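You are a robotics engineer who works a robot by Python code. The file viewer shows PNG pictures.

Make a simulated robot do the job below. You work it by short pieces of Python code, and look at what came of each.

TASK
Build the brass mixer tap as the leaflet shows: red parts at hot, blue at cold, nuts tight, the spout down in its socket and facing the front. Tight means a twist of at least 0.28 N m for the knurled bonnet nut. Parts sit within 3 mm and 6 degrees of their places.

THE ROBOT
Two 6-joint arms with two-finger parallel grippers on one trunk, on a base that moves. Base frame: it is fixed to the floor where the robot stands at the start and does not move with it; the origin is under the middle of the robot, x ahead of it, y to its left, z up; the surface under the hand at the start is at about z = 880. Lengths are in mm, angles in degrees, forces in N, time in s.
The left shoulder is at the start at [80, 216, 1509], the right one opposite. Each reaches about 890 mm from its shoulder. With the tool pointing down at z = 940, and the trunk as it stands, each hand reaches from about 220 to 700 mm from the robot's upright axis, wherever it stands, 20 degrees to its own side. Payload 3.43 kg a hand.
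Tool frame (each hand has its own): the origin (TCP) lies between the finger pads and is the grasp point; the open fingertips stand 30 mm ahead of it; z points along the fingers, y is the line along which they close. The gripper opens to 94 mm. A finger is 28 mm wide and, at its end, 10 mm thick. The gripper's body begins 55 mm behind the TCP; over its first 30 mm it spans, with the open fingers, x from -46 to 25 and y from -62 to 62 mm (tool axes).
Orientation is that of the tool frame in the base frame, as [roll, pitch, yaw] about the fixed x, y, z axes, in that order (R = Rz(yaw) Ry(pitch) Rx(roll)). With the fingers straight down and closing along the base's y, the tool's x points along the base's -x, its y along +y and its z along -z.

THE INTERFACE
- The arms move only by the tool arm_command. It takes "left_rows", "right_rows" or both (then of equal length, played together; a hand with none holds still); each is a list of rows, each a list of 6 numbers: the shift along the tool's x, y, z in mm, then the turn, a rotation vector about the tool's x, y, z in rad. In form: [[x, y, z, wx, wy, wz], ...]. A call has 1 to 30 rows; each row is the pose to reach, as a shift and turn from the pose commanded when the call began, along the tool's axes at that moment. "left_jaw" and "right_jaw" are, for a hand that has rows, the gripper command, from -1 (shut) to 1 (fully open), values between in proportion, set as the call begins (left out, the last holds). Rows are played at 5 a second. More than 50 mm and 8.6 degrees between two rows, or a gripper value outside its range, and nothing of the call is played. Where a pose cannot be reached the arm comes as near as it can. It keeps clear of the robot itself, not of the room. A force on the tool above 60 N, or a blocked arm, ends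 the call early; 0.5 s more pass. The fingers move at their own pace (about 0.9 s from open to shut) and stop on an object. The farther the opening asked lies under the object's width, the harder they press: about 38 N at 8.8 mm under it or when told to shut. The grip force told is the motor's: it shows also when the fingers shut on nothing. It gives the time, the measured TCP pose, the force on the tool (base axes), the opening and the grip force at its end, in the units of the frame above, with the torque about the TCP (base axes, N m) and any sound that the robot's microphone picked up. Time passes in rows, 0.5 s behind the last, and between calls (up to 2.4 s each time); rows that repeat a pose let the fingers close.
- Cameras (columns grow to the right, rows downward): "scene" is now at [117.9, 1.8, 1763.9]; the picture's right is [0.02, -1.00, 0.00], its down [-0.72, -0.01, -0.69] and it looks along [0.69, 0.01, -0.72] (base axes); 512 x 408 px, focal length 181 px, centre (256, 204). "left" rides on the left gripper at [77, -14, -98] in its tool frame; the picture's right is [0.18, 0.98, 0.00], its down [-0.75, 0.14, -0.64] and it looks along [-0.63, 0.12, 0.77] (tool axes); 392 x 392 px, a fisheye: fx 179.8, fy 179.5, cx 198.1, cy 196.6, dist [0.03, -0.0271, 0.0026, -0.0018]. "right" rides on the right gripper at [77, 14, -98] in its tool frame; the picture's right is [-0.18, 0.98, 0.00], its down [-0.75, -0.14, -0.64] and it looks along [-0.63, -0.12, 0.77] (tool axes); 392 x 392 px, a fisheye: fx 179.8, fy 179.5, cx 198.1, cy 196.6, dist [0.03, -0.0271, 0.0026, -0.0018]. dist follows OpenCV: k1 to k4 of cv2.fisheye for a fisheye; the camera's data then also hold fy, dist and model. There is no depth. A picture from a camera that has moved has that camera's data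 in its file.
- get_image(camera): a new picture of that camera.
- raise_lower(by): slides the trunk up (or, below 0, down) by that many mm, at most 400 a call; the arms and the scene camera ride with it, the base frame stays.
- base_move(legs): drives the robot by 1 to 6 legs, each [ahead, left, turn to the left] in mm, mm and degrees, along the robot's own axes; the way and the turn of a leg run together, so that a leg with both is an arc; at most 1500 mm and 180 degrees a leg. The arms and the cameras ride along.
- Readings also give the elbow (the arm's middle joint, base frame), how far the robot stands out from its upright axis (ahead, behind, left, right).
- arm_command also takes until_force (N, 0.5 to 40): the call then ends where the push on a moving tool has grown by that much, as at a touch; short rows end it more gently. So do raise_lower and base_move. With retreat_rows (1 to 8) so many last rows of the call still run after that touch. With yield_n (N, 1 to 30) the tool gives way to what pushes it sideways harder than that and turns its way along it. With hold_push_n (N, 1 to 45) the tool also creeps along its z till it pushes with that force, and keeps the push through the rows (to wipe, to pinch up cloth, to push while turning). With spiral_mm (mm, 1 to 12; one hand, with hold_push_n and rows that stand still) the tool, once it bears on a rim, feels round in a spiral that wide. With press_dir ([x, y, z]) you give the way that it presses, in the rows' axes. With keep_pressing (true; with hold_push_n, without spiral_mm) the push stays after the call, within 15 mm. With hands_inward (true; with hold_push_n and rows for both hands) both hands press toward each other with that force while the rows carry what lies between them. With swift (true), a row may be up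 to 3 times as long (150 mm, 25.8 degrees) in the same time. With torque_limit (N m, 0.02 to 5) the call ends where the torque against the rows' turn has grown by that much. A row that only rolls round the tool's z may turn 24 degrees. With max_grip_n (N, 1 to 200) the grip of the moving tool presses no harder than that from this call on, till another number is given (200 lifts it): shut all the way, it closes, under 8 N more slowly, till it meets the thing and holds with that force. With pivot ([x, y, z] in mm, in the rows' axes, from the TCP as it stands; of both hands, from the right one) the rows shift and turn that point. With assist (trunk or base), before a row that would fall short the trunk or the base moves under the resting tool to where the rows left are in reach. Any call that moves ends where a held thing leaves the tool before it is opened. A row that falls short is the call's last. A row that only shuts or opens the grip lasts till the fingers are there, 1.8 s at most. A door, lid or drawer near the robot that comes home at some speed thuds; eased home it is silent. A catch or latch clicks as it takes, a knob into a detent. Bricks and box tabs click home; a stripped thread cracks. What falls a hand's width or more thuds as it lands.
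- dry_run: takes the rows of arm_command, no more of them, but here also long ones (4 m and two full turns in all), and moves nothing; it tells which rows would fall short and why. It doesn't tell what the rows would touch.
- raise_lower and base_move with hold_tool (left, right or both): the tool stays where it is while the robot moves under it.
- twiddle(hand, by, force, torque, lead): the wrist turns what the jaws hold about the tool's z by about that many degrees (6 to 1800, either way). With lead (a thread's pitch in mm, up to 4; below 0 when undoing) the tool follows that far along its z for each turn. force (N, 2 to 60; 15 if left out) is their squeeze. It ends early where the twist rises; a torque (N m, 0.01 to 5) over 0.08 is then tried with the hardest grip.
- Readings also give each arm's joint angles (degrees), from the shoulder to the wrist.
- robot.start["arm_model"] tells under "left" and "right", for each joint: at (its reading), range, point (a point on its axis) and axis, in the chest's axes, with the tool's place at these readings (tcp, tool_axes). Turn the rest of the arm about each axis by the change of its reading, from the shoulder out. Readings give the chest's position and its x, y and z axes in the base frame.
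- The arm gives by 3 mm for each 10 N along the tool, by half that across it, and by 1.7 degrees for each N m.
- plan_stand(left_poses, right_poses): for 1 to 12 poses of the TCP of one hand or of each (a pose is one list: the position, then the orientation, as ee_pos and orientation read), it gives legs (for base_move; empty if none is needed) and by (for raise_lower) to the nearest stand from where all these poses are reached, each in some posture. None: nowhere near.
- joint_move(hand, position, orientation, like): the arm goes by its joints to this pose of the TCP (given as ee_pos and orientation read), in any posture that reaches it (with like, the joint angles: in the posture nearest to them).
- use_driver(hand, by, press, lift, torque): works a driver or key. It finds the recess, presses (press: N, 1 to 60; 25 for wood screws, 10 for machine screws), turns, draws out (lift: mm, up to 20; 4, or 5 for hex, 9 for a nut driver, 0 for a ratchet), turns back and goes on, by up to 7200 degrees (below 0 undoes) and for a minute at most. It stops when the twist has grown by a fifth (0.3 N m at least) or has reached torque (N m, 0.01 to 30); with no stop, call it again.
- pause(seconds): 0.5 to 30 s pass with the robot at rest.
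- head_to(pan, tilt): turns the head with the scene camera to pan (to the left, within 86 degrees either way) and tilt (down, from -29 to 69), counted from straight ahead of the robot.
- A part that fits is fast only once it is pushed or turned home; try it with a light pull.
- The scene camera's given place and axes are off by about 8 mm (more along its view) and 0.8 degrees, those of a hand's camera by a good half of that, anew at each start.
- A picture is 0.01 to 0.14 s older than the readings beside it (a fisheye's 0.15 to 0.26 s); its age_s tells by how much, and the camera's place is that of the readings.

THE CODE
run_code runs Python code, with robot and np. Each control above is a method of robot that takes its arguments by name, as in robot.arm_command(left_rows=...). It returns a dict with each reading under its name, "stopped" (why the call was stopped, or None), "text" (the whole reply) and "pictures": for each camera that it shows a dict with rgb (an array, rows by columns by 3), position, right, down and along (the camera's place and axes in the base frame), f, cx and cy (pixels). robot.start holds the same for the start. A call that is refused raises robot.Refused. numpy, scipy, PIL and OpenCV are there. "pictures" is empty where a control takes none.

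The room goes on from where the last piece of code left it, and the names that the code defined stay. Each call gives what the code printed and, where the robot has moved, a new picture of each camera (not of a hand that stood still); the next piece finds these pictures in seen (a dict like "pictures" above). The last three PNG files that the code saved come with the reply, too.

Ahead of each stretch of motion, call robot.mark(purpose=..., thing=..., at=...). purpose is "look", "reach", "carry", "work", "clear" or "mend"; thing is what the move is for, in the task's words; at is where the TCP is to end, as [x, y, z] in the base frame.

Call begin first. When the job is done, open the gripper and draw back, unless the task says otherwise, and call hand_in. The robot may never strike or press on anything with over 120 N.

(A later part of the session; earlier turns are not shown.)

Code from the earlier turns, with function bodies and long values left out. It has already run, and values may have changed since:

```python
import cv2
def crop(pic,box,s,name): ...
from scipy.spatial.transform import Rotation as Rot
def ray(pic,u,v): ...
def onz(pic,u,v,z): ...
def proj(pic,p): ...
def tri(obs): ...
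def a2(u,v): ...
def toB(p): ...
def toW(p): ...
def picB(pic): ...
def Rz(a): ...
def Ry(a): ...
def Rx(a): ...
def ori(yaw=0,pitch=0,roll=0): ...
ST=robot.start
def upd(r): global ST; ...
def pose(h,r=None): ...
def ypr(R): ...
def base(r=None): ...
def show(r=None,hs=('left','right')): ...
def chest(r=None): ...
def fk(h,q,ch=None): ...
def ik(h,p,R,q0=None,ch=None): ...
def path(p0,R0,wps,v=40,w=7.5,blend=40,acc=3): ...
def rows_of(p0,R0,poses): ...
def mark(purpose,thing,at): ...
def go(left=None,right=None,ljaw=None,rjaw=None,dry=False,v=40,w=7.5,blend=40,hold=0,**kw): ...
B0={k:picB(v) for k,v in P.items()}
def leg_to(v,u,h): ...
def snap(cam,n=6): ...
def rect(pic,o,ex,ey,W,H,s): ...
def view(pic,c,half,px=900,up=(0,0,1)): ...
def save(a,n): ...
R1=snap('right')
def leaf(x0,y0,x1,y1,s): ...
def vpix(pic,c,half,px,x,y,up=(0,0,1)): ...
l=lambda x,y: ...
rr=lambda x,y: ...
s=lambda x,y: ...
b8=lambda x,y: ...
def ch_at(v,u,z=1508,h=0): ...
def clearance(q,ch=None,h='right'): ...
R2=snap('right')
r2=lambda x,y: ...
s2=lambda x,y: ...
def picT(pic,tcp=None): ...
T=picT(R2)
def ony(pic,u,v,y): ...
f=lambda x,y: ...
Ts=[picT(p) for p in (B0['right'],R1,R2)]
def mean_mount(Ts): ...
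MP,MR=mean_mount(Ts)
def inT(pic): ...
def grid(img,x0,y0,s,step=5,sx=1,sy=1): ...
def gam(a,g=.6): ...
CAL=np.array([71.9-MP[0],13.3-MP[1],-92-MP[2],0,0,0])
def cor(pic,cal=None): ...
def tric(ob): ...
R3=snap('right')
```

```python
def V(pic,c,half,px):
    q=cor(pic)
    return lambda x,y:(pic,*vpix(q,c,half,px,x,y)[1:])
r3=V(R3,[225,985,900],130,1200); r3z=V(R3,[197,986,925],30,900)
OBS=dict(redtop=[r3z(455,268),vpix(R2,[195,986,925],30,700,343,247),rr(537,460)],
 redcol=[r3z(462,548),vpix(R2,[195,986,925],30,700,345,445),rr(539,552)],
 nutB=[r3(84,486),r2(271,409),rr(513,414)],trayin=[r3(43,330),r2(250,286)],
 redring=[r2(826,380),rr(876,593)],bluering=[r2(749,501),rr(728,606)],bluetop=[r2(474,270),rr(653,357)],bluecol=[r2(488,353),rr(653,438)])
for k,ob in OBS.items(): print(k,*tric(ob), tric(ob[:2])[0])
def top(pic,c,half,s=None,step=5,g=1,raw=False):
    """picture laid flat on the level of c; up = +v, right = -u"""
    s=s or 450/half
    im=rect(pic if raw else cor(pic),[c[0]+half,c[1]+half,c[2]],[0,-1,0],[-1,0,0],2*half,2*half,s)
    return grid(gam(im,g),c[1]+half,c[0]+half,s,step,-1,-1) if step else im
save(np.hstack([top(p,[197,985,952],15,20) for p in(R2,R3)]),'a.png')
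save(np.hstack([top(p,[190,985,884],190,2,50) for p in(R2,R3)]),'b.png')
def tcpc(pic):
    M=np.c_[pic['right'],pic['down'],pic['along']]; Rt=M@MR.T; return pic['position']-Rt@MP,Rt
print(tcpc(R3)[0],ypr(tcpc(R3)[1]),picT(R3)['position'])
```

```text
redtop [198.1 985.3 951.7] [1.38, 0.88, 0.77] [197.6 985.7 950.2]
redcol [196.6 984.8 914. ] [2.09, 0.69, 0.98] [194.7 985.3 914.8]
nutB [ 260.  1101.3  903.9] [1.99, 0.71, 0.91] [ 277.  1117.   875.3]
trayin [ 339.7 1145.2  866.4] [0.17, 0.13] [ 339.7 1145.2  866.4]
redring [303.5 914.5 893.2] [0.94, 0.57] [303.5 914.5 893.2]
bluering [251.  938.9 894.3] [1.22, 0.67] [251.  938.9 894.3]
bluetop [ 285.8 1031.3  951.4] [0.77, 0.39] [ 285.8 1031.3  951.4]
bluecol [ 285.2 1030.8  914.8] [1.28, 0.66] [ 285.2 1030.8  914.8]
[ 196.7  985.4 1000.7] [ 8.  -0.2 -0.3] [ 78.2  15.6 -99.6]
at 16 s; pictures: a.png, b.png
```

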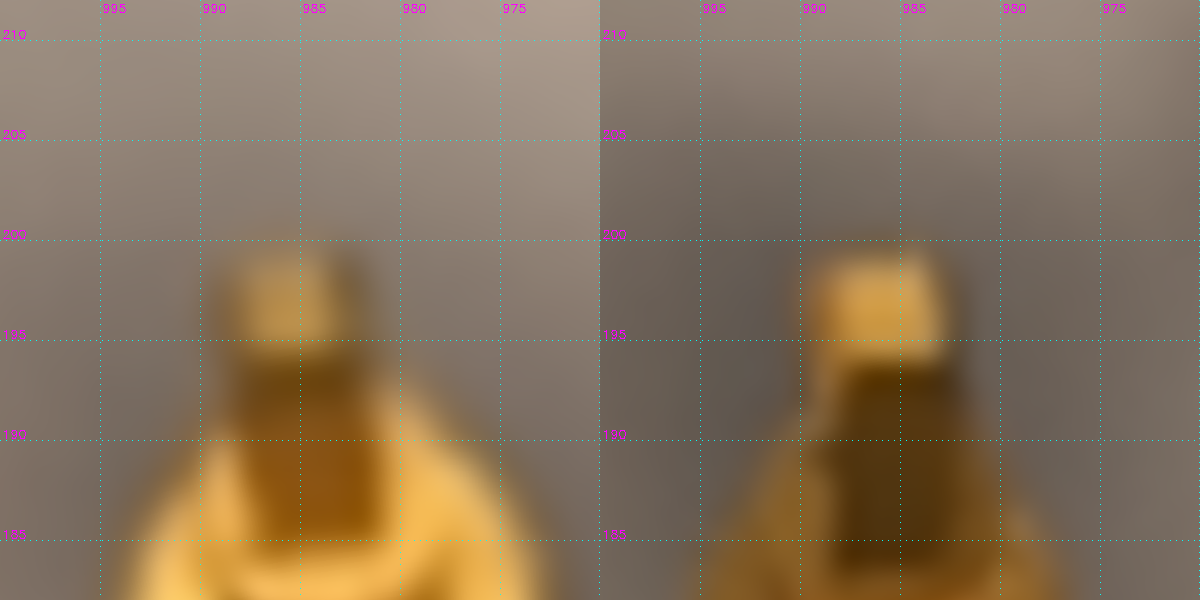

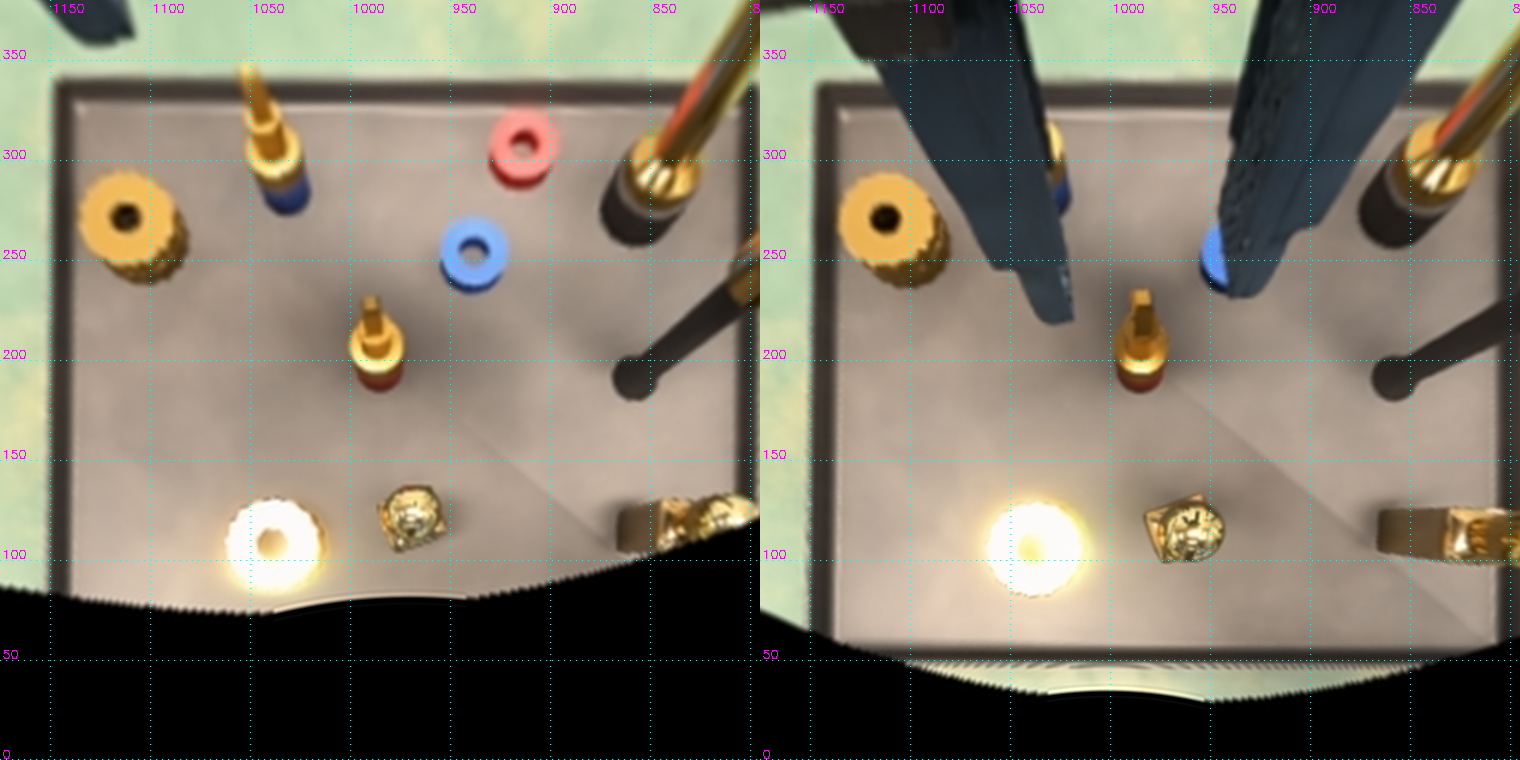

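```python
print(ST['pictures'].keys())
for pc in (ST['pictures'].get('right'),seen['right'],robot.get_image(camera='right')['pictures']['right']):
    if pc: print(tcpc(picB(pc))[0],pc['age_s'])
print(pose('right')[0],fk('right',ST['right_joint angles'])[0])
g=robot.get_image(camera='right'); print(g.keys())
d=robot.dry_run(right_rows=[[0,0,1,0,0,0]]); print(d.keys(),d['text'])
print(MP)
```

```text
dict_keys([])
[ 196.7  985.4 1000.7] 0.26
[ 196.7  985.4 1000.7] 0.26
[198.3 985.7 998.8] [198.  986.  999.8]
dict_keys(['stopped', 'text', 'taken', 'pictures'])
dict_keys(['stopped', 'text', 'every row is in reach', 'pictures']) every row is in reach
[ 76.5  15.2 -97.8]
at 16 s; pictures: scene
```

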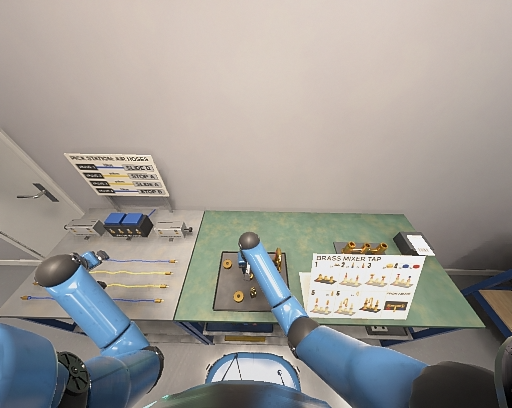

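```python
R3b=snap('right')
print(R3b['position'],R3['position'])
a_=cv2.cvtColor(R3['f32'],cv2.COLOR_RGB2GRAY)[30:150,120:280]; b_=cv2.cvtColor(R3b['f32'],cv2.COLOR_RGB2GRAY)[30:150,120:280]
print(cv2.findTransformECC(a_,b_,np.eye(2,3,dtype=np.float32),cv2.MOTION_TRANSLATION)[1][:,2].round(2).tolist(),np.abs(a_-b_).mean())
```

```text
[ 119.   990.4 1098.6] [ 119.   990.4 1098.6]
[-0.029999999329447746, 0.009999999776482582] 6.069906
at 16 s; pictures: none, as the robot has not moved
```

```python
def onv(ob,v):
    o_,d=ray(cor(ob[0]),ob[1],ob[2]); return o_+d*(v-o_[0])/d[0]
print('stem front top',onv(r3z(468,315),193.9),'stem base',onv(r3z(468,475),193.7),'neck base',onv(r3z(462,615),197.2-6.5),'collar front top',onv(r3z(462,695),197.2-12),'collar bottom',onv(r3z(462,745),197.2-12),'bottom',onv(r3z(462,818),197.2-11))
print(onz(cor(R3),*r3z(462,818)[1:],884),onz(cor(R3),*r3z(315,700)[1:],886),onz(cor(R3),*r3z(610,700)[1:],886),onz(cor(R3),*r3z(290,550)[1:],914),onz(cor(R3),*r3z(635,550)[1:],914))
save(view(cor(R1),[198,985,920],50,800),'a.png')
```

```text
stem front top [193.9 985.1 951.4] stem base [193.7 985.  928.4] neck base [190.7 985.4 910.2] collar front top [185.2 985.6 908.9] collar bottom [185.2 985.6 897.3] bottom [186.2 985.5 874.2]
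[183.4 985.6 884. ] [192.9 996.8 886. ] [191.9 973.5 886. ] [194.7 997.3 914. ] [193.6 973.2 914. ]
at 16 s; pictures: a.png
```

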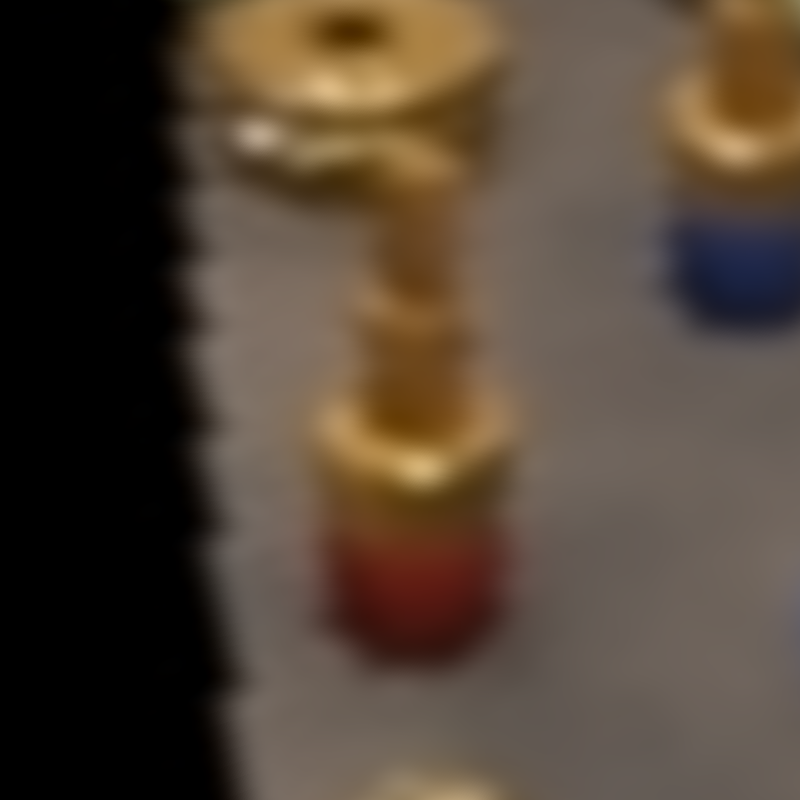

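```python
CAMP=None   # settled pose from the latest hand picture
_pose=pose
def pose(h,r=None):
    if r is None and h=='right' and CAMP is not None and CAMP[0] is ST: return CAMP[1]
    return _pose(h,r)
PICS={'R1':R1,'R2':R2,'R3':R3}
def look(name,n=6):
    global CAMP
    robot.get_image(camera='right')
    q=snap('right',n); q['read']=_pose('right'); q['tcp']=tcpc(q); q['w']=ST['right_grip_width']; CAMP=(ST,q['tcp']); PICS[name]=q
    print(name,'tcp by camera',q['tcp'][0],ypr(q['tcp'][1]),'reading-cam in tool',q['tcp'][1].T@(q['read'][0]-q['tcp'][0]))
    return q
def jaw(wd,n=1,**kw):
    r=upd(robot.arm_command(right_rows=[[0]*6]*n,right_jaw=float(np.clip(wd/47-1,-1,1)),**kw)); show(r,['right']); return r
CAMP=(ST,tcpc(R3))
go(right=[([196.5,985.4,967],ori(8,0))],rjaw=24,v=20)
R4=look('R4')
save(view(cor(R4),[197,986,925],45,900),'a.png')
save(np.hstack([top(p,[197,985,953],15,20) for p in(R3,R4)]),'b.png')
```

```text
t 17.1 stopped None base [-275.9  966.5   -0.1] chest z 1508.7
right [196.2 986.  966.1] [ 8.1 -0.1  0.2] F [0.8 0.1 0.5] T [0.02, -0.02, 0.0] w 24.0 0.1 q [-31.1, 16.2, 0.0, 80.4, 0.2, -96.6, 22.9]
R4 tcp by camera [197.  985.8 966.3] [ 8.1 -0.2  0.3] reading-cam in tool [0.8 0.3 0.2]
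at 17 s; pictures: scene, right, a.png, b.png
```

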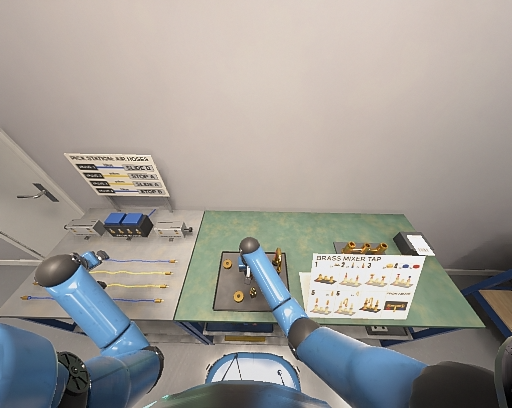

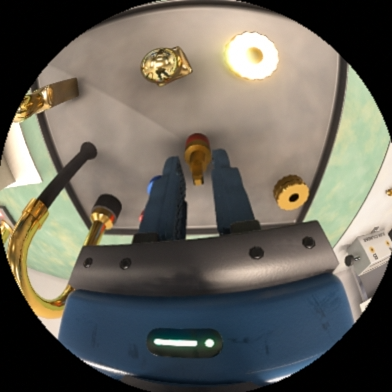

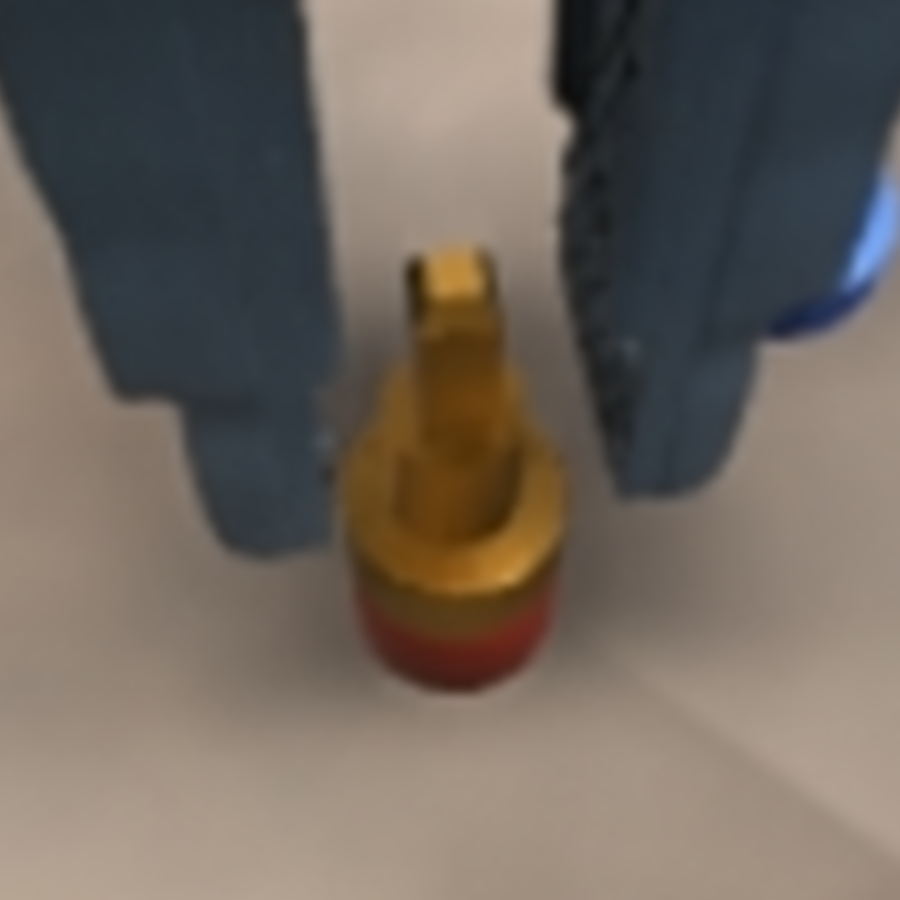

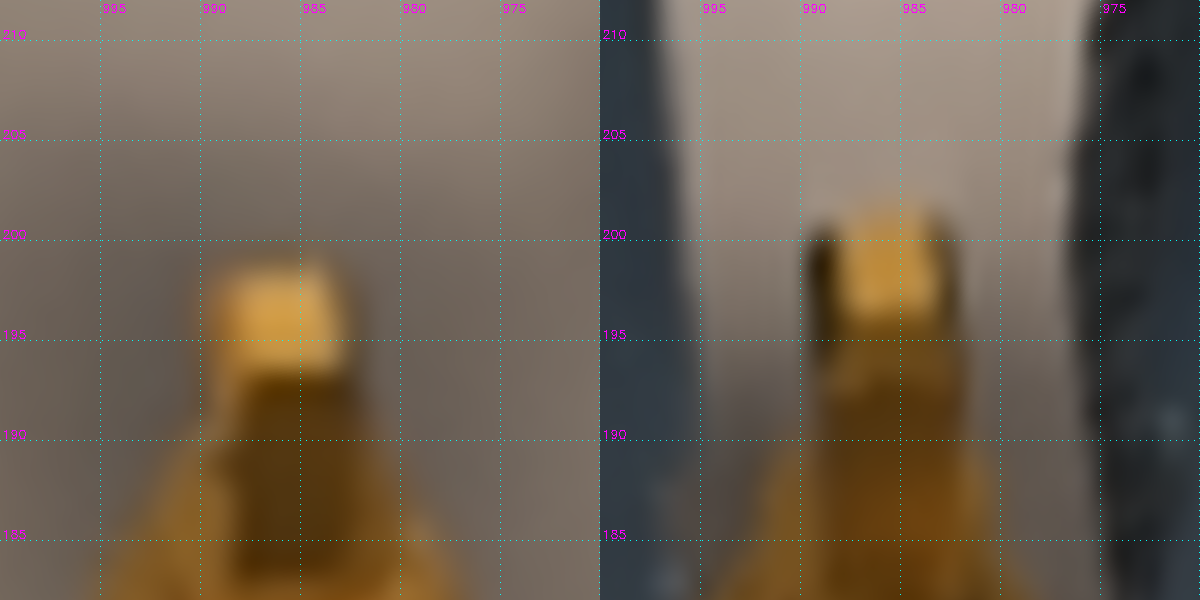

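```python
def check(wps,start=None,ch=None,q0=None):
    p0,R0=start or pose('right'); q=q0; out=[]
    for p,R in path(p0,R0,wps):
        q,e=ik('right',p,R,q,ch); out.append((clearance(q,ch),e,q[5],q[3],q[6]))
    out=np.array(out); print('rows',len(out),'min clearance',out[:,0].min(),'at end',out[-1,0],'ik err',out[:,1].max().round(1),'wrist min',out[:,2].min().round(),'elbow min',out[:,3].min().round(),'roll',out[:,4].min().round(),out[:,4].max().round())
jaw(0)
R5=look('R5')
save(view(cor(R5),[197,986,925],45,900),'a.png')
wp=[([198,985,1025],ori(8)),([348,915,1085],ori(4)),([345,680,1080],ori(0))]
check(wp+[([338,540,1068],ori(0)),([335,492,1060],ori(0)),([335,492,1005],ori(0))]); go(right=wp,dry=True)
```

```text
t 17.8 stopped None base [-275.9  966.5   -0.1] chest z 1508.7
right [198.3 986.4 965.1] [ 8.1 -0.1  0.2] F [ 0.1 -0.9  0.4] T [0.01, 0.02, -0.01] w 6.4 38.4 q [-31.1, 16.3, 0.0, 80.2, 0.2, -96.5, 22.9]
R5 tcp by camera [197.6 985.9 964.6] [ 8.1 -0.1  0.2] reading-cam in tool [-0.8  0.4 -0.5]
rows 21 min clearance 40.8 at end 40.8 ik err 0.0 wrist min -108.0 elbow min 43.0 roll -26.0 23.0
15 every row is in reach
at 18 s; pictures: scene, right, a.png
```

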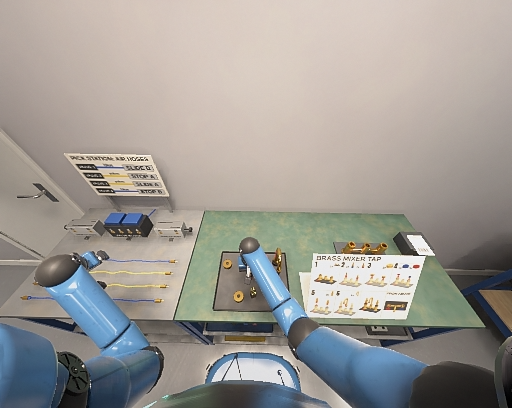

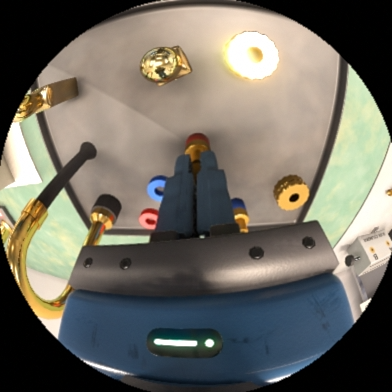

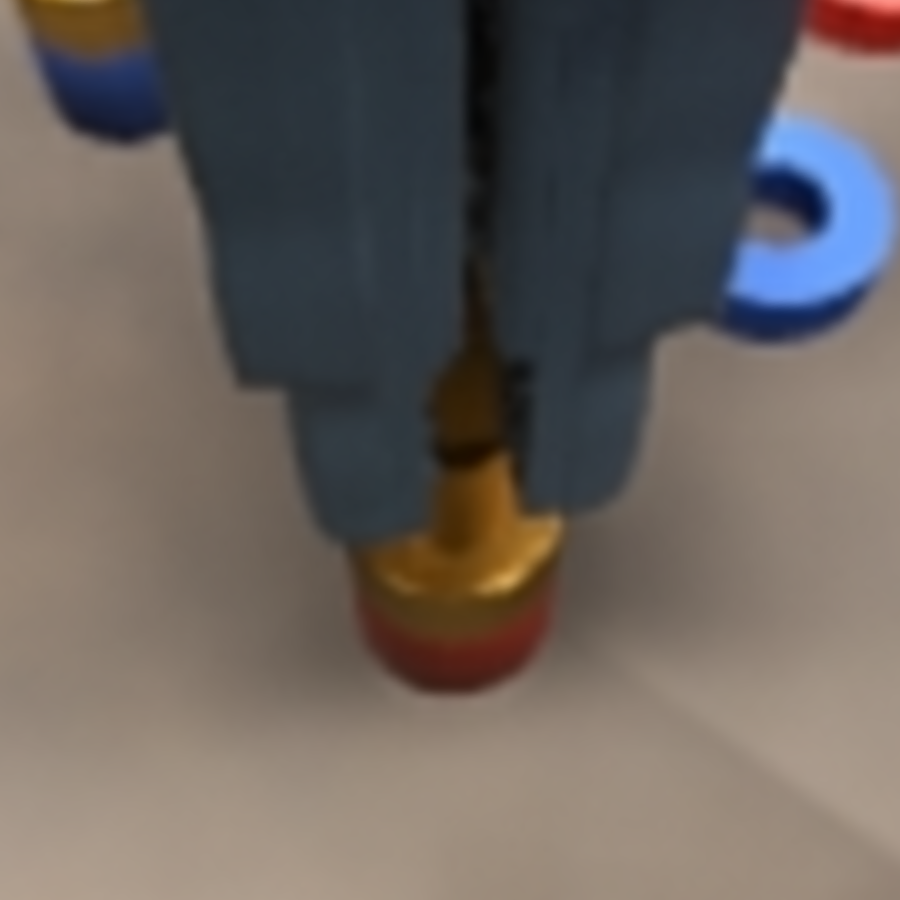

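```python
LOG=[]
def upd(r):
    global ST
    ST=r; LOG.append(r); return r
R5['st']=ST
_look=look
def look(name,n=6):
    q=_look(name,n); q['st']=ST; return q
mark('carry','red cartridge to the hot pillar',[335,492,1010])
go(right=wp)
R6=look('R6')
save(view(cor(R6),[335,430,930],150,1100),'a.png')
S6=snap('scene'); crop(S6,(260,200,440,340),6,'b.png')
```

```text
t 21.3 stopped None base [-275.9  966.5   -0.1] chest z 1508.7
right [ 346.3  682.5 1080.7] [ 0.  -0.1 -0. ] F [-0.3  0.8 -1.4] T [-0.02, -0.01, -0.02] w 6.4 37.5 q [7.1, 33.2, 0.0, 74.4, -0.1, -107.6, -7.2]
R6 tcp by camera [ 344.9  682.2 1080.2] [-0.1  0.  -0.1] reading-cam in tool [-1.4  0.4 -0.5]
at 21 s; pictures: scene, right, a.png, b.png
```

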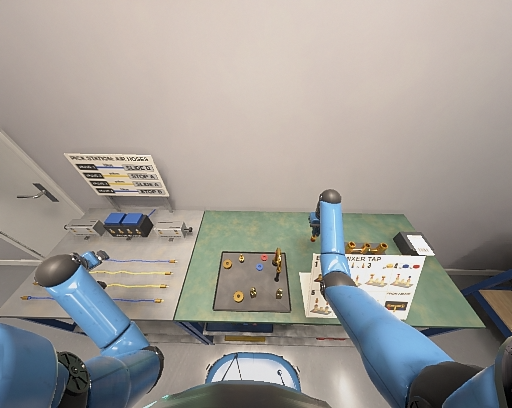

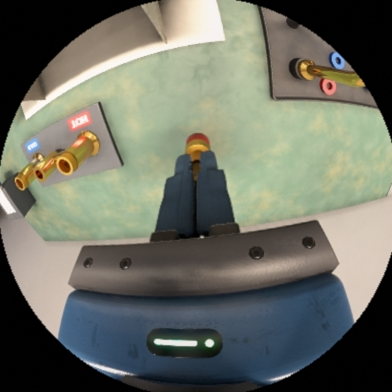

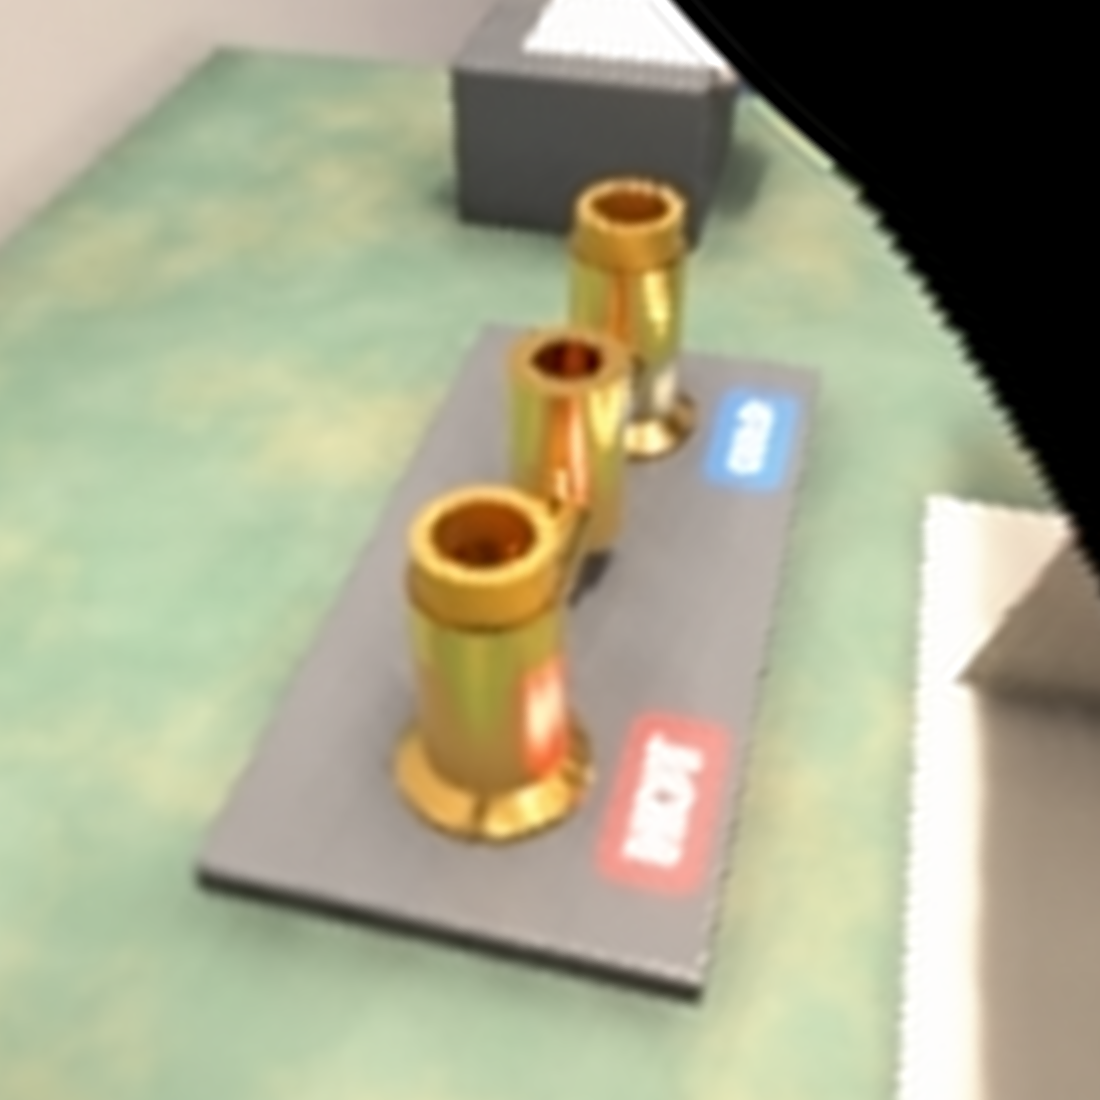

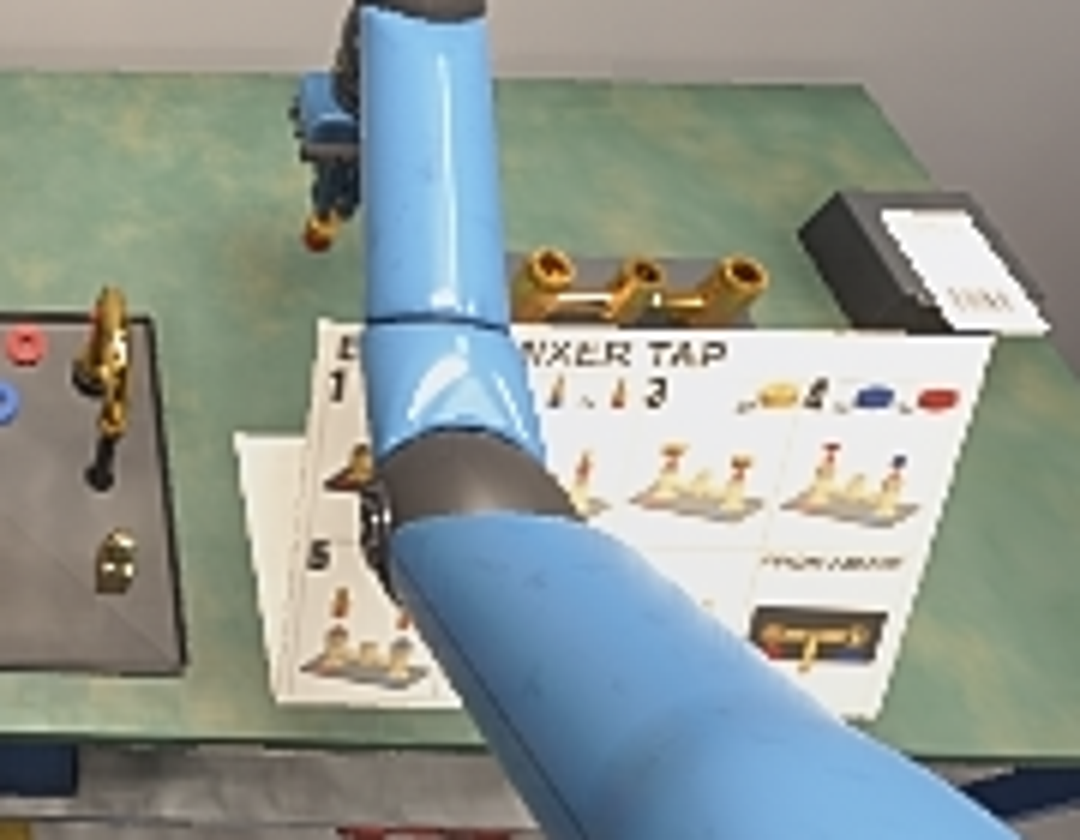

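```python
r6=V(R6,[335,430,930],150,1100)
OBS['hot']=[r6(484,535)];OBS['mid']=[r6(568,358)];OBS['cold']=[r6(631,207)]
for k,p in(('hot',(968,324)),('mid',(1060,330)),('cold',(1163,330))):
    ob=OBS[k][0]; print(k,tri([(cor(ob[0]),*ob[1:]),s2(*p)]))
hot=tri([(cor(R6),*OBS['hot'][0][1:]),s2(968,324)])[0]
assert hot[2]<970
go(right=[([hot[0]+3,hot[1]+42,hot[2]+112],ori(0))])
R7=look('R7')
save(view(cor(R7),[335,440,930],130,1100),'a.png')
save(np.hstack([top(p,hot,30,12) for p in(R6,R7)]),'b.png')
```

```text
hot (array([325.8, 506.6, 993.4]), [5.98, 1.62])
mid (array([325.3, 430.8, 987.2]), [4.76, 1.53])
cold (array([325.9, 347.5, 986.6]), [3.32, 1.26])
Traceback (most recent call last):
  File "code22", line 7, in <module>
    assert hot[2]<970
           ^^^^^^^^^^
AssertionError
at 21 s; pictures: none, as the robot has not moved
```

```python
C6=cor(R6)
print('plate',[onz(C6,*r6(*p)[1:],z) for p,z in(((198,886),880),((701,1003),880),((198,868),886),((701,983),886),((485,322),886),((820,370),886))])
print('foot',onz(C6,*r6(493,765)[1:],887))
for z in (950,955,960,965): print(z,[onz(C6,*OBS[k][0][1:],z) for k in('hot','mid','cold')])
```

```text
plate [array([406.2, 522. , 880. ]), array([275.8, 525.2, 880. ]), array([405.7, 520.6, 886. ]), array([276.5, 523.6, 886. ]), array([402.6, 254.1, 886. ]), array([269.7, 258. , 886. ])]
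foot [341.1 472.1 887. ]
950 [array([347.4, 450.2, 950. ]), array([344.2, 366.6, 950. ]), array([343.4, 268.3, 950. ])]
955 [array([345.8, 455.7, 955. ]), array([342.6, 374. , 955. ]), array([341.8, 278. , 955. ])]
960 [array([344.1, 461.2, 960. ]), array([341. , 381.4, 960. ]), array([340.2, 287.6, 960. ])]
965 [array([342.4, 466.7, 965. ]), array([339.4, 388.8, 965. ]), array([338.6, 297.2, 965. ])]
at 21 s; pictures: none, as the robot has not moved
```

```python
go(right=[([343,518,1082],ori(0))])
R7=look('R7')
save(view(cor(R7),[340,420,930],130,1100),'a.png')
save(np.hstack([top(p,[341,473,969],30,12) for p in(R6,R7)]),'b.png')
```

```text
t 23.2 stopped None base [-275.9  966.5   -0.1] chest z 1508.7
right [ 343.5  516.1 1082.8] [ 0.  -0.1 -0. ] F [-0.3  0.9 -0.9] T [-0.0, 0.01, -0.03] w 6.4 38.4 q [23.6, 41.2, 0.0, 60.5, -0.1, -101.7, -23.7]
R7 tcp by camera [ 341.4  516.2 1084.1] [ 0.1 -0.  -0.2] reading-cam in tool [-2.  -0.1  1.3]
at 23 s; pictures: scene, right, a.png, b.png
```

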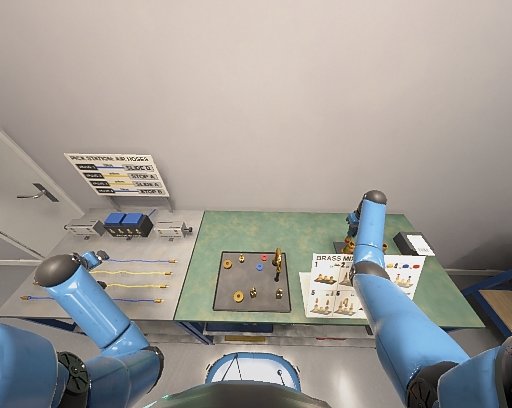

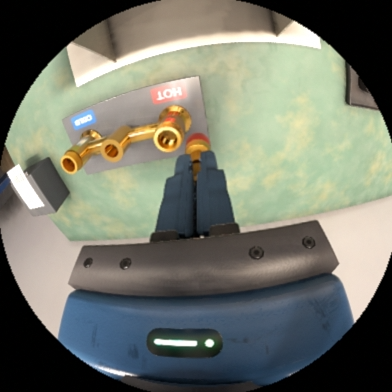

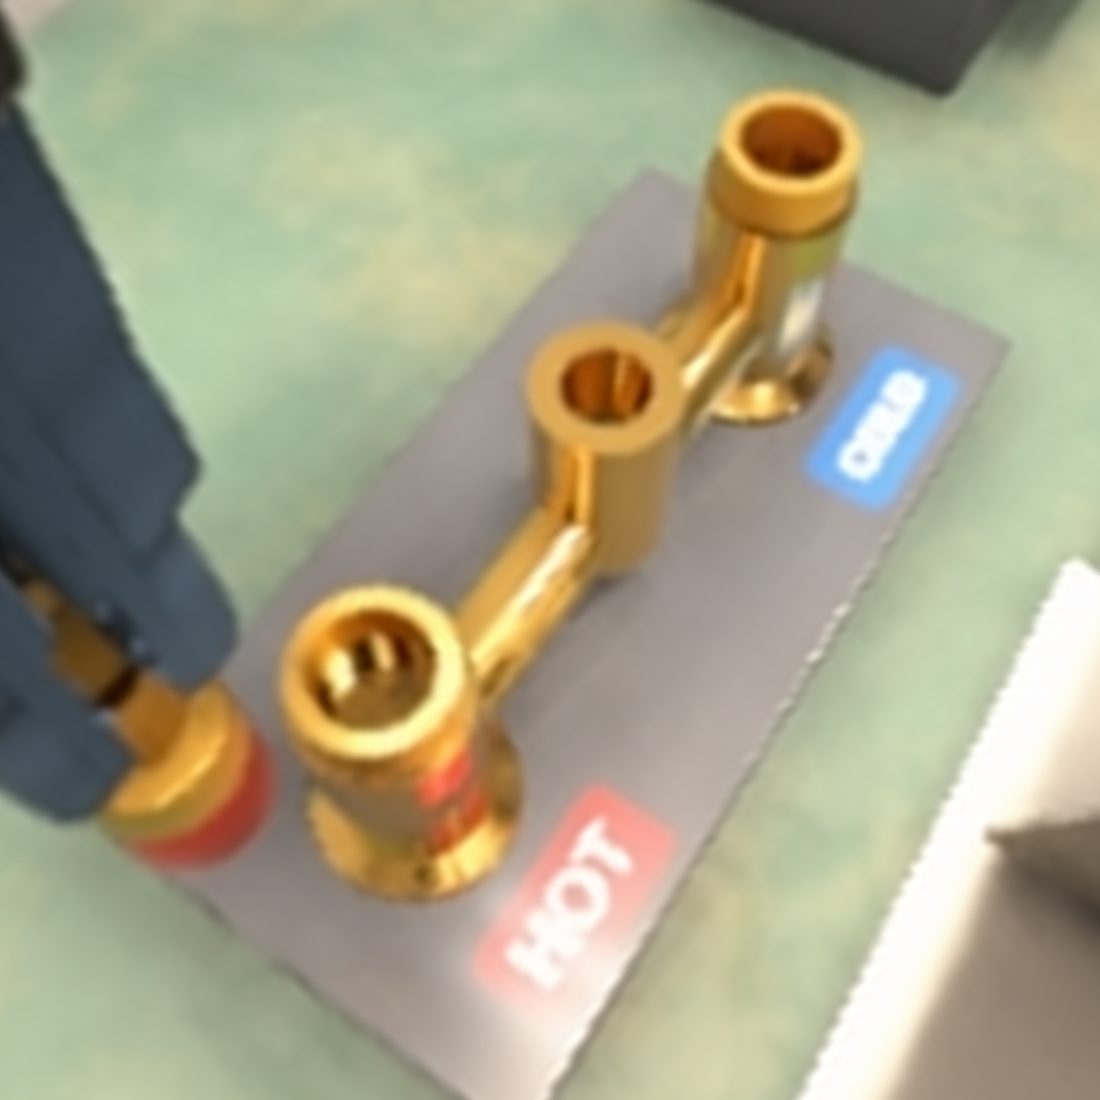

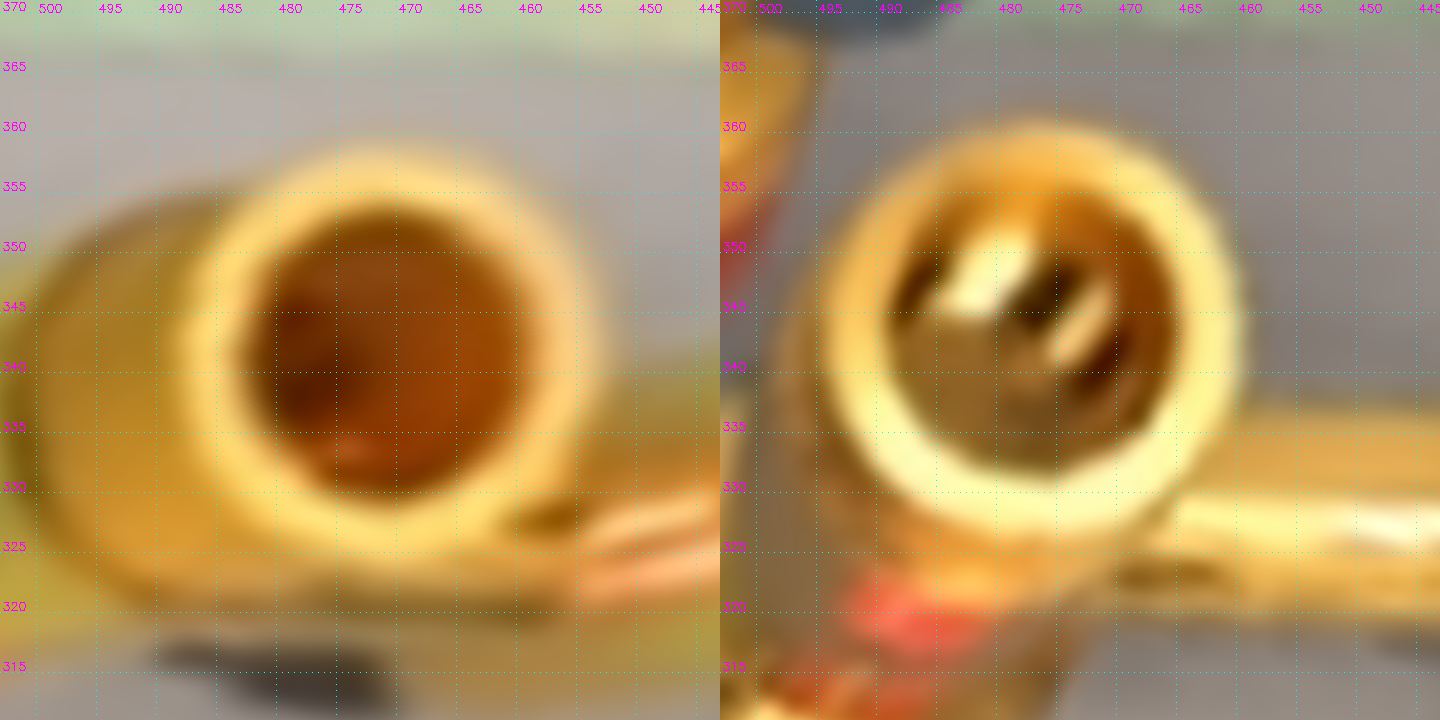

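```python
PICS['R0']=B0['right']
r7=V(R7,[340,420,930],130,1100)
def W(pic,p): return (pic,*proj(cor(pic),p))
OBS['hot']=[W(R6,[341.3,470.7,969]),W(R7,[343.4,477.1,969])]
OBS['mid']=[r6(568,358),r7(606,386)];OBS['cold']=[r6(631,207),r7(791,142)]
OBS['plFR']=[r6(820,370),r7(1011,338)];OBS['plBR']=[r6(485,322),r7(646,166)]
OBS['redtop'].append(W(R4,[198.8,985.7,953]))
def greenmask(im):
    im=im.astype(float); return (im[...,1]>im[...,2]+8)&(im[...,1]>im[...,0]-6)&(im[...,1]>110)&(im[...,2]>.55*im[...,1])
def bench_tracks(names,step=30,h=22,srch=10):
    s=1.; v0,u0=620,1320; T={}
    for n in names:
        c=cor(PICS[n]); im=rect(c,[v0,u0,880],[0,-1,0],[-1,0,0],1320,620,s)
        m=cv2.erode(greenmask(cv2.GaussianBlur(im,(0,0),1)).astype(np.uint8),np.ones((7,7)))
        f=np.log(im[...,0].astype(np.float32)+1)*2-np.log(im[...,2].astype(np.float32)+1)
        f=cv2.GaussianBlur(f,(0,0),1.5); mf=m.astype(np.float32)
        f=(f-cv2.GaussianBlur(f*mf,(0,0),12)/(cv2.GaussianBlur(mf,(0,0),12)+1e-6))*mf
        T[n]=(f,m,c)
    out=[]
    for y in range(40,590,step):
        for x in range(40,1290,step):
            p=np.array([v0-y,u0-x,880.])
            vis=[n for n in names if T[n][1][y-h-3:y+h+4,x-h-3:x+h+4].mean()>.995 and np.linalg.norm(p-T[n][2]['position'])<520]
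            if len(vis)<2: continue
            vis.sort(key=lambda n:np.linalg.norm(p-T[n][2]['position']))
            t=T[vis[0]][0][y-h:y+h+1,x-h:x+h+1]; tr=[W(PICS[vis[0]],p)]
            for n in vis[1:]:
                cc=cv2.matchTemplate(T[n][0][y-h-srch:y+h+srch+1,x-h-srch:x+h+srch+1],t,cv2.TM_CCOEFF_NORMED)
                j,i=np.unravel_index(cc.argmax(),cc.shape)
                if cc[j,i]<.85 or min(i,j)==0 or max(i,j)==2*srch: continue
                dx=.5*(cc[j,i-1]-cc[j,i+1])/(cc[j,i-1]-2*cc[j,i]+cc[j,i+1]); dy=.5*(cc[j-1,i]-cc[j+1,i])/(cc[j-1,i]-2*cc[j,i]+cc[j+1,i])
                tr.append(W(PICS[n],p-[j+dy-srch,i+dx-srch,0]))
            if len(tr)>1: out.append(tr)
    return out
TR=bench_tracks(['R0','R2','R3','R4','R6','R7']); print(len(TR),sum(map(len,TR)))
FING=[(94.1,-1,14,[15.7,-49.2]),(94.1,-1,-14,[-13.5,-49.2]),(94.1,1,-14,[-14.2,51.7]),(69.8,-1,14,[15.7,-36.4]),(69.8,-1,-14,[-13,-36.5]),(69.8,1,14,[15.3,39.1]),(69.8,1,-14,[-14.3,38.9])]
TN=inT(R2); FING=[(w_,sg,x,proj(TN,[a[0],a[1],30])) for w_,sg,x,a in FING]
from scipy.sparse import lil_matrix
def ba(feats,TR,fw=2,verbose=True):
    tracks=list(feats.values())+TR; nf=len(feats)
    pics=[];ix={}
    for t in tracks:
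        for p,_,_ in t:
            if id(p) not in ix: ix[id(p)]=len(pics); pics.append(p)
    X0=[tric(t)[0] for t in feats.values()]+[onz(cor(t[0][0]),t[0][1],t[0][2],880) for t in TR]
    by=[[] for _ in pics]
    for j,t in enumerate(tracks):
        for p,u,v in t: by[ix[id(p)]].append((j,u,v))
    by=[np.array(b_) for b_ in by]; n=len(pics); o1=9; o2=9+6*n
    def cam(i,x):
        c=cor(pics[i],x[:6]); d=x[o1+6*i:o1+6*i+6]; Rr=Rot.from_rotvec(np.radians(d[3:])).as_matrix()
        c['position']=c['position']+d[:3]
        for k in('right','down','along'): c[k]=Rr@c[k]
        return c
    def f(x):
        X=x[o2:].reshape(-1,3); res=[]
        for i in range(n): res.append(((np.atleast_2d(proj(cam(i,x),X[by[i][:,0].astype(int)]))-by[i][:,1:])/.4).ravel())
        res.append((X[nf:,2]-x[6])/.1)
        res.append(x[o1:o2]/np.tile([.9,.9,.9,.1,.1,.1],n))
        c=cor(TN,x[:6])
        res.append(np.concatenate([(proj(c,[xx,sg*(w_+x[7])/2,30+x[8]])-uv)*fw for w_,sg,xx,uv in FING]))
        res.append(np.r_[x[:3]/5,x[3:6]/.5,(x[6]-880)/5,x[7]/1.5,x[8]/.7])
        return np.concatenate(res)
    x0=np.r_[CAL,880,1,0,np.zeros(6*n),np.ravel(X0)]; m=len(f(x0)); S=lil_matrix((m,len(x0)),dtype=int); r_=0
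    for i in range(n):
        for j in by[i][:,0].astype(int):
            S[r_:r_+2,:6]=1;S[r_:r_+2,o1+6*i:o1+6*i+6]=1;S[r_:r_+2,o2+3*j:o2+3*j+3]=1;r_+=2
    for j in range(nf,len(tracks)): S[r_,6]=1;S[r_,o2+3*j+2]=1;r_+=1
    for j in range(6*n): S[r_,o1+j]=1;r_+=1
    S[r_:,:9]=1
    from scipy.optimize._numdiff import approx_derivative,group_columns
    from scipy.sparse.linalg import spsolve
    from scipy.sparse import diags
    S=S.tocsr(); G=group_columns(S); x=x0
    for it in range(8):
        r0=f(x); J=approx_derivative(f,x,sparsity=(S,G),abs_step=1e-4,method='2-point'); w_=1/np.sqrt(1+(r0/2)**2)
        H=(J.T@diags(w_)@J).tocsc(); x=x-spsolve(H,J.T@(w_*r0))
    sd=np.sqrt(np.diag(np.linalg.inv(H.toarray())))
    print('cal',x[:9].round(2).tolist(),'\nsd',sd[:9].round(2).tolist(),'rms',np.sqrt(np.mean(f(x)**2)).round(2))
    nm={id(p):k for k,p in PICS.items()}
    if verbose:
        for i in range(n): print(nm.get(id(pics[i])),len(by[i]),x[o1+6*i:o1+6*i+6].round(2).tolist())
    X=x[o2:].reshape(-1,3)
    for j,k in enumerate(feats): print(k,X[j],sd[o2+3*j:o2+3*j+3])
    return x[:6],dict(zip(feats,X)),{nm.get(id(pics[i])):x[o1+6*i:o1+6*i+6] for i in range(n)}
cal,X,DP=ba(OBS,TR)
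```

```text
117 257
cal [-4.01, -2.83, 5.93, -0.15, -0.11, -0.44, 879.24, 2.09, -0.1] 
sd [0.74, 0.28, 1.08, 0.08, 0.15, 0.08, 1.23, 0.71, 0.67] rms 0.23
R3 31 [0.42, -0.34, 1.3, 0.09, -0.11, -0.06]
R2 51 [0.54, 0.14, -0.38, -0.04, 0.04, 0.01]
R1 7 [-0.23, 0.17, 0.03, 0.01, 0.02, 0.03]
R4 26 [-1.21, -0.08, -0.35, -0.05, 0.02, 0.02]
R6 90 [0.24, 0.48, 0.21, 0.02, -0.0, 0.09]
R7 79 [0.21, -0.38, -0.59, -0.04, 0.01, -0.08]
R0 3 [-0.13, 0.01, 0.01, 0.0, 0.01, 0.01]
redtop [197.6 985.5 951.9] [1.2 0.6 1.9]
redcol [195.8 985.2 913.4] [1.2 0.7 2.2]
nutB [ 258.6 1102.5  903.3] [2.3 2.  3.2]
trayin [ 321.1 1133.1  888. ] [7.9 5.8 8.9]
redring [302.2 915.8 893. ] [1.9 0.9 2.3]
bluering [249.7 939.9 893.9] [1.6 0.9 2.3]
bluetop [ 283.4 1031.8  951.6] [2.3 1.2 2.6]
bluecol [ 282.5 1031.5  914.7] [2.2 1.2 2.7]
hot [341.3 478.3 974.7] [1.  1.  1.8]
mid [340.4 398.2 970. ] [1.2 1.8 2.3]
cold [339.3 316.9 973.9] [1.5 3.5 3. ]
plFR [274.5 264.1 888.3] [1.2 4.5 4.2]
plBR [403.5 265.8 891.4] [2.3 4.6 4.2]
at 23 s; pictures: none, as the robot has not moved
```

```python
CAL=cal.copy(); HOT,MID,COLD=X['hot'],X['mid'],X['cold']; YT=-0.9
def tview(pic,z,half=25,s=14,circles=(),g=1):
    """picture laid flat on tool plane z; up = -x(tool), right = -y(tool)"""
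    im=grid(gam(rect(cor(inT(pic)),[-half,half,z],[0,-1,0],[1,0,0],2*half,2*half,s),g),half,-half,s,5,-1,1)
    for x,y,r_ in circles:
        for a in np.radians(np.arange(0,360,6)):
            cv2.circle(im,(int(round((half-y-r_*np.sin(a))*s)),int(round((half+x+r_*np.cos(a))*s))),1,(0,255,0),-1)
    return im
def setpose(pic,d=(0,0,0)):
    global CAMP
    CAMP=(ST,(pic['tcp'][0]+np.array(d[:3]),pic['tcp'][1]))
for n in ('R5','R6','R7'):
    q=PICS[n]; print(n,q['tcp'][0],q['read'][0],fk('right',q['st']['right_joint angles'],chest(q['st']))[0],chest(q['st'])[0])
save(np.hstack([tview(R5,82,circles=[(0,0,11.5)]),tview(R6,82,circles=[(0,0,11.5)])]),'a.png')
```

```text
R5 [197.6 985.9 964.6] [198.3 986.4 965.1] [198.1 987.8 965.7] [-272.5  967.2 1508.7]
R6 [ 344.9  682.2 1080.2] [ 346.3  682.5 1080.7] [ 346.2  683.4 1081.7] [-272.2  967.1 1508.7]
R7 [ 341.4  516.2 1084.1] [ 343.5  516.1 1082.8] [ 342.9  516.3 1083.8] [-272.3  967.2 1508.7]
at 23 s; pictures: a.png
```

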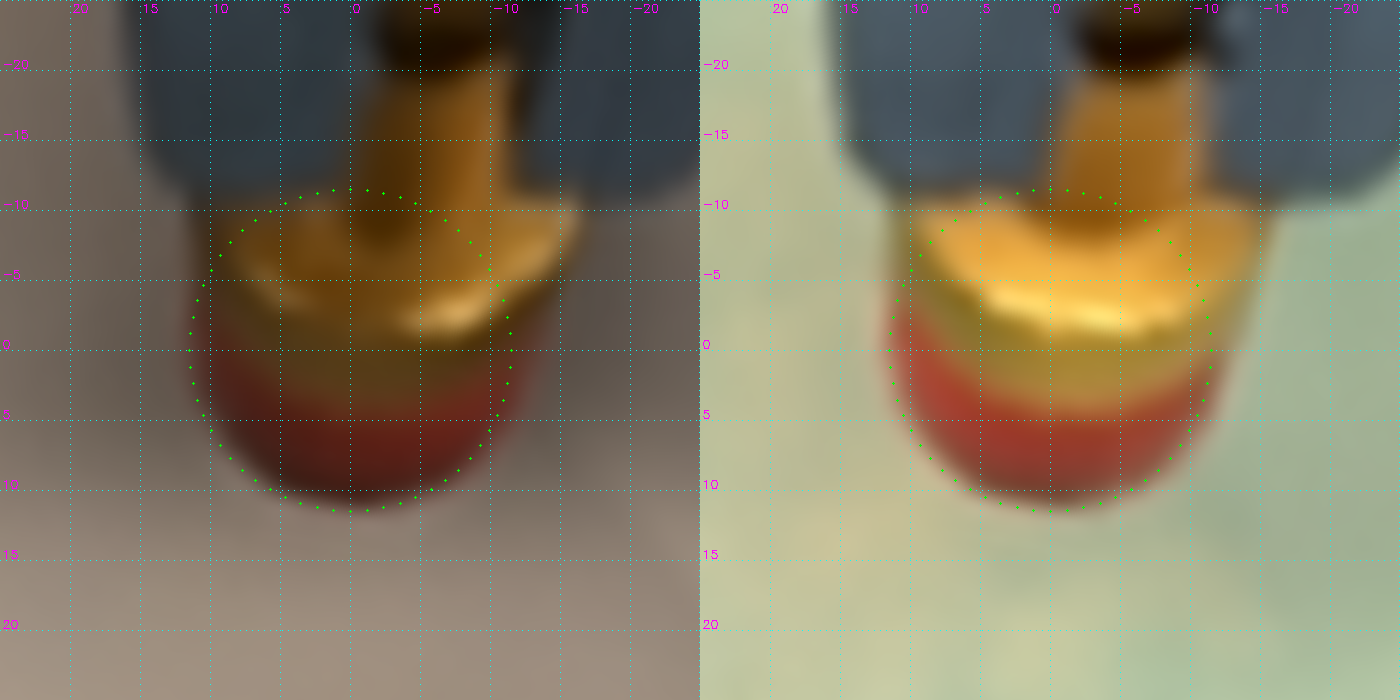

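```python
setpose(R7,DP['R7'])
mark('carry','red cartridge to the hot pillar',[341,478.5,1027])
go(right=[([HOT[0]-.3,HOT[1]+.2,1062],ori(YT))],v=25)
R8=look('R8')
dz=R8['tcp'][0][2]-HOT[2]
save(np.hstack([tview(R8,dz,circles=[(0,0,17.2),(0,0,12)]),top(R8,MID,25,14)]),'a.png')
```

```text
t 24.4 stopped None base [-275.9  966.5   -0.1] chest z 1508.7
right [ 341.5  480.6 1060.3] [-0.8  0.1  0.2] F [ 0.4 -0.3 -0.9] T [0.01, 0.02, 0.01] w 6.4 37.9 q [26.9, 44.3, 0.0, 50.7, 0.3, -95.0, -26.1]
R8 tcp by camera [ 340.4  480.8 1060.6] [-0.8  0.   0.3] reading-cam in tool [-1.1 -0.2  0.3]
at 24 s; pictures: scene, right, a.png
```

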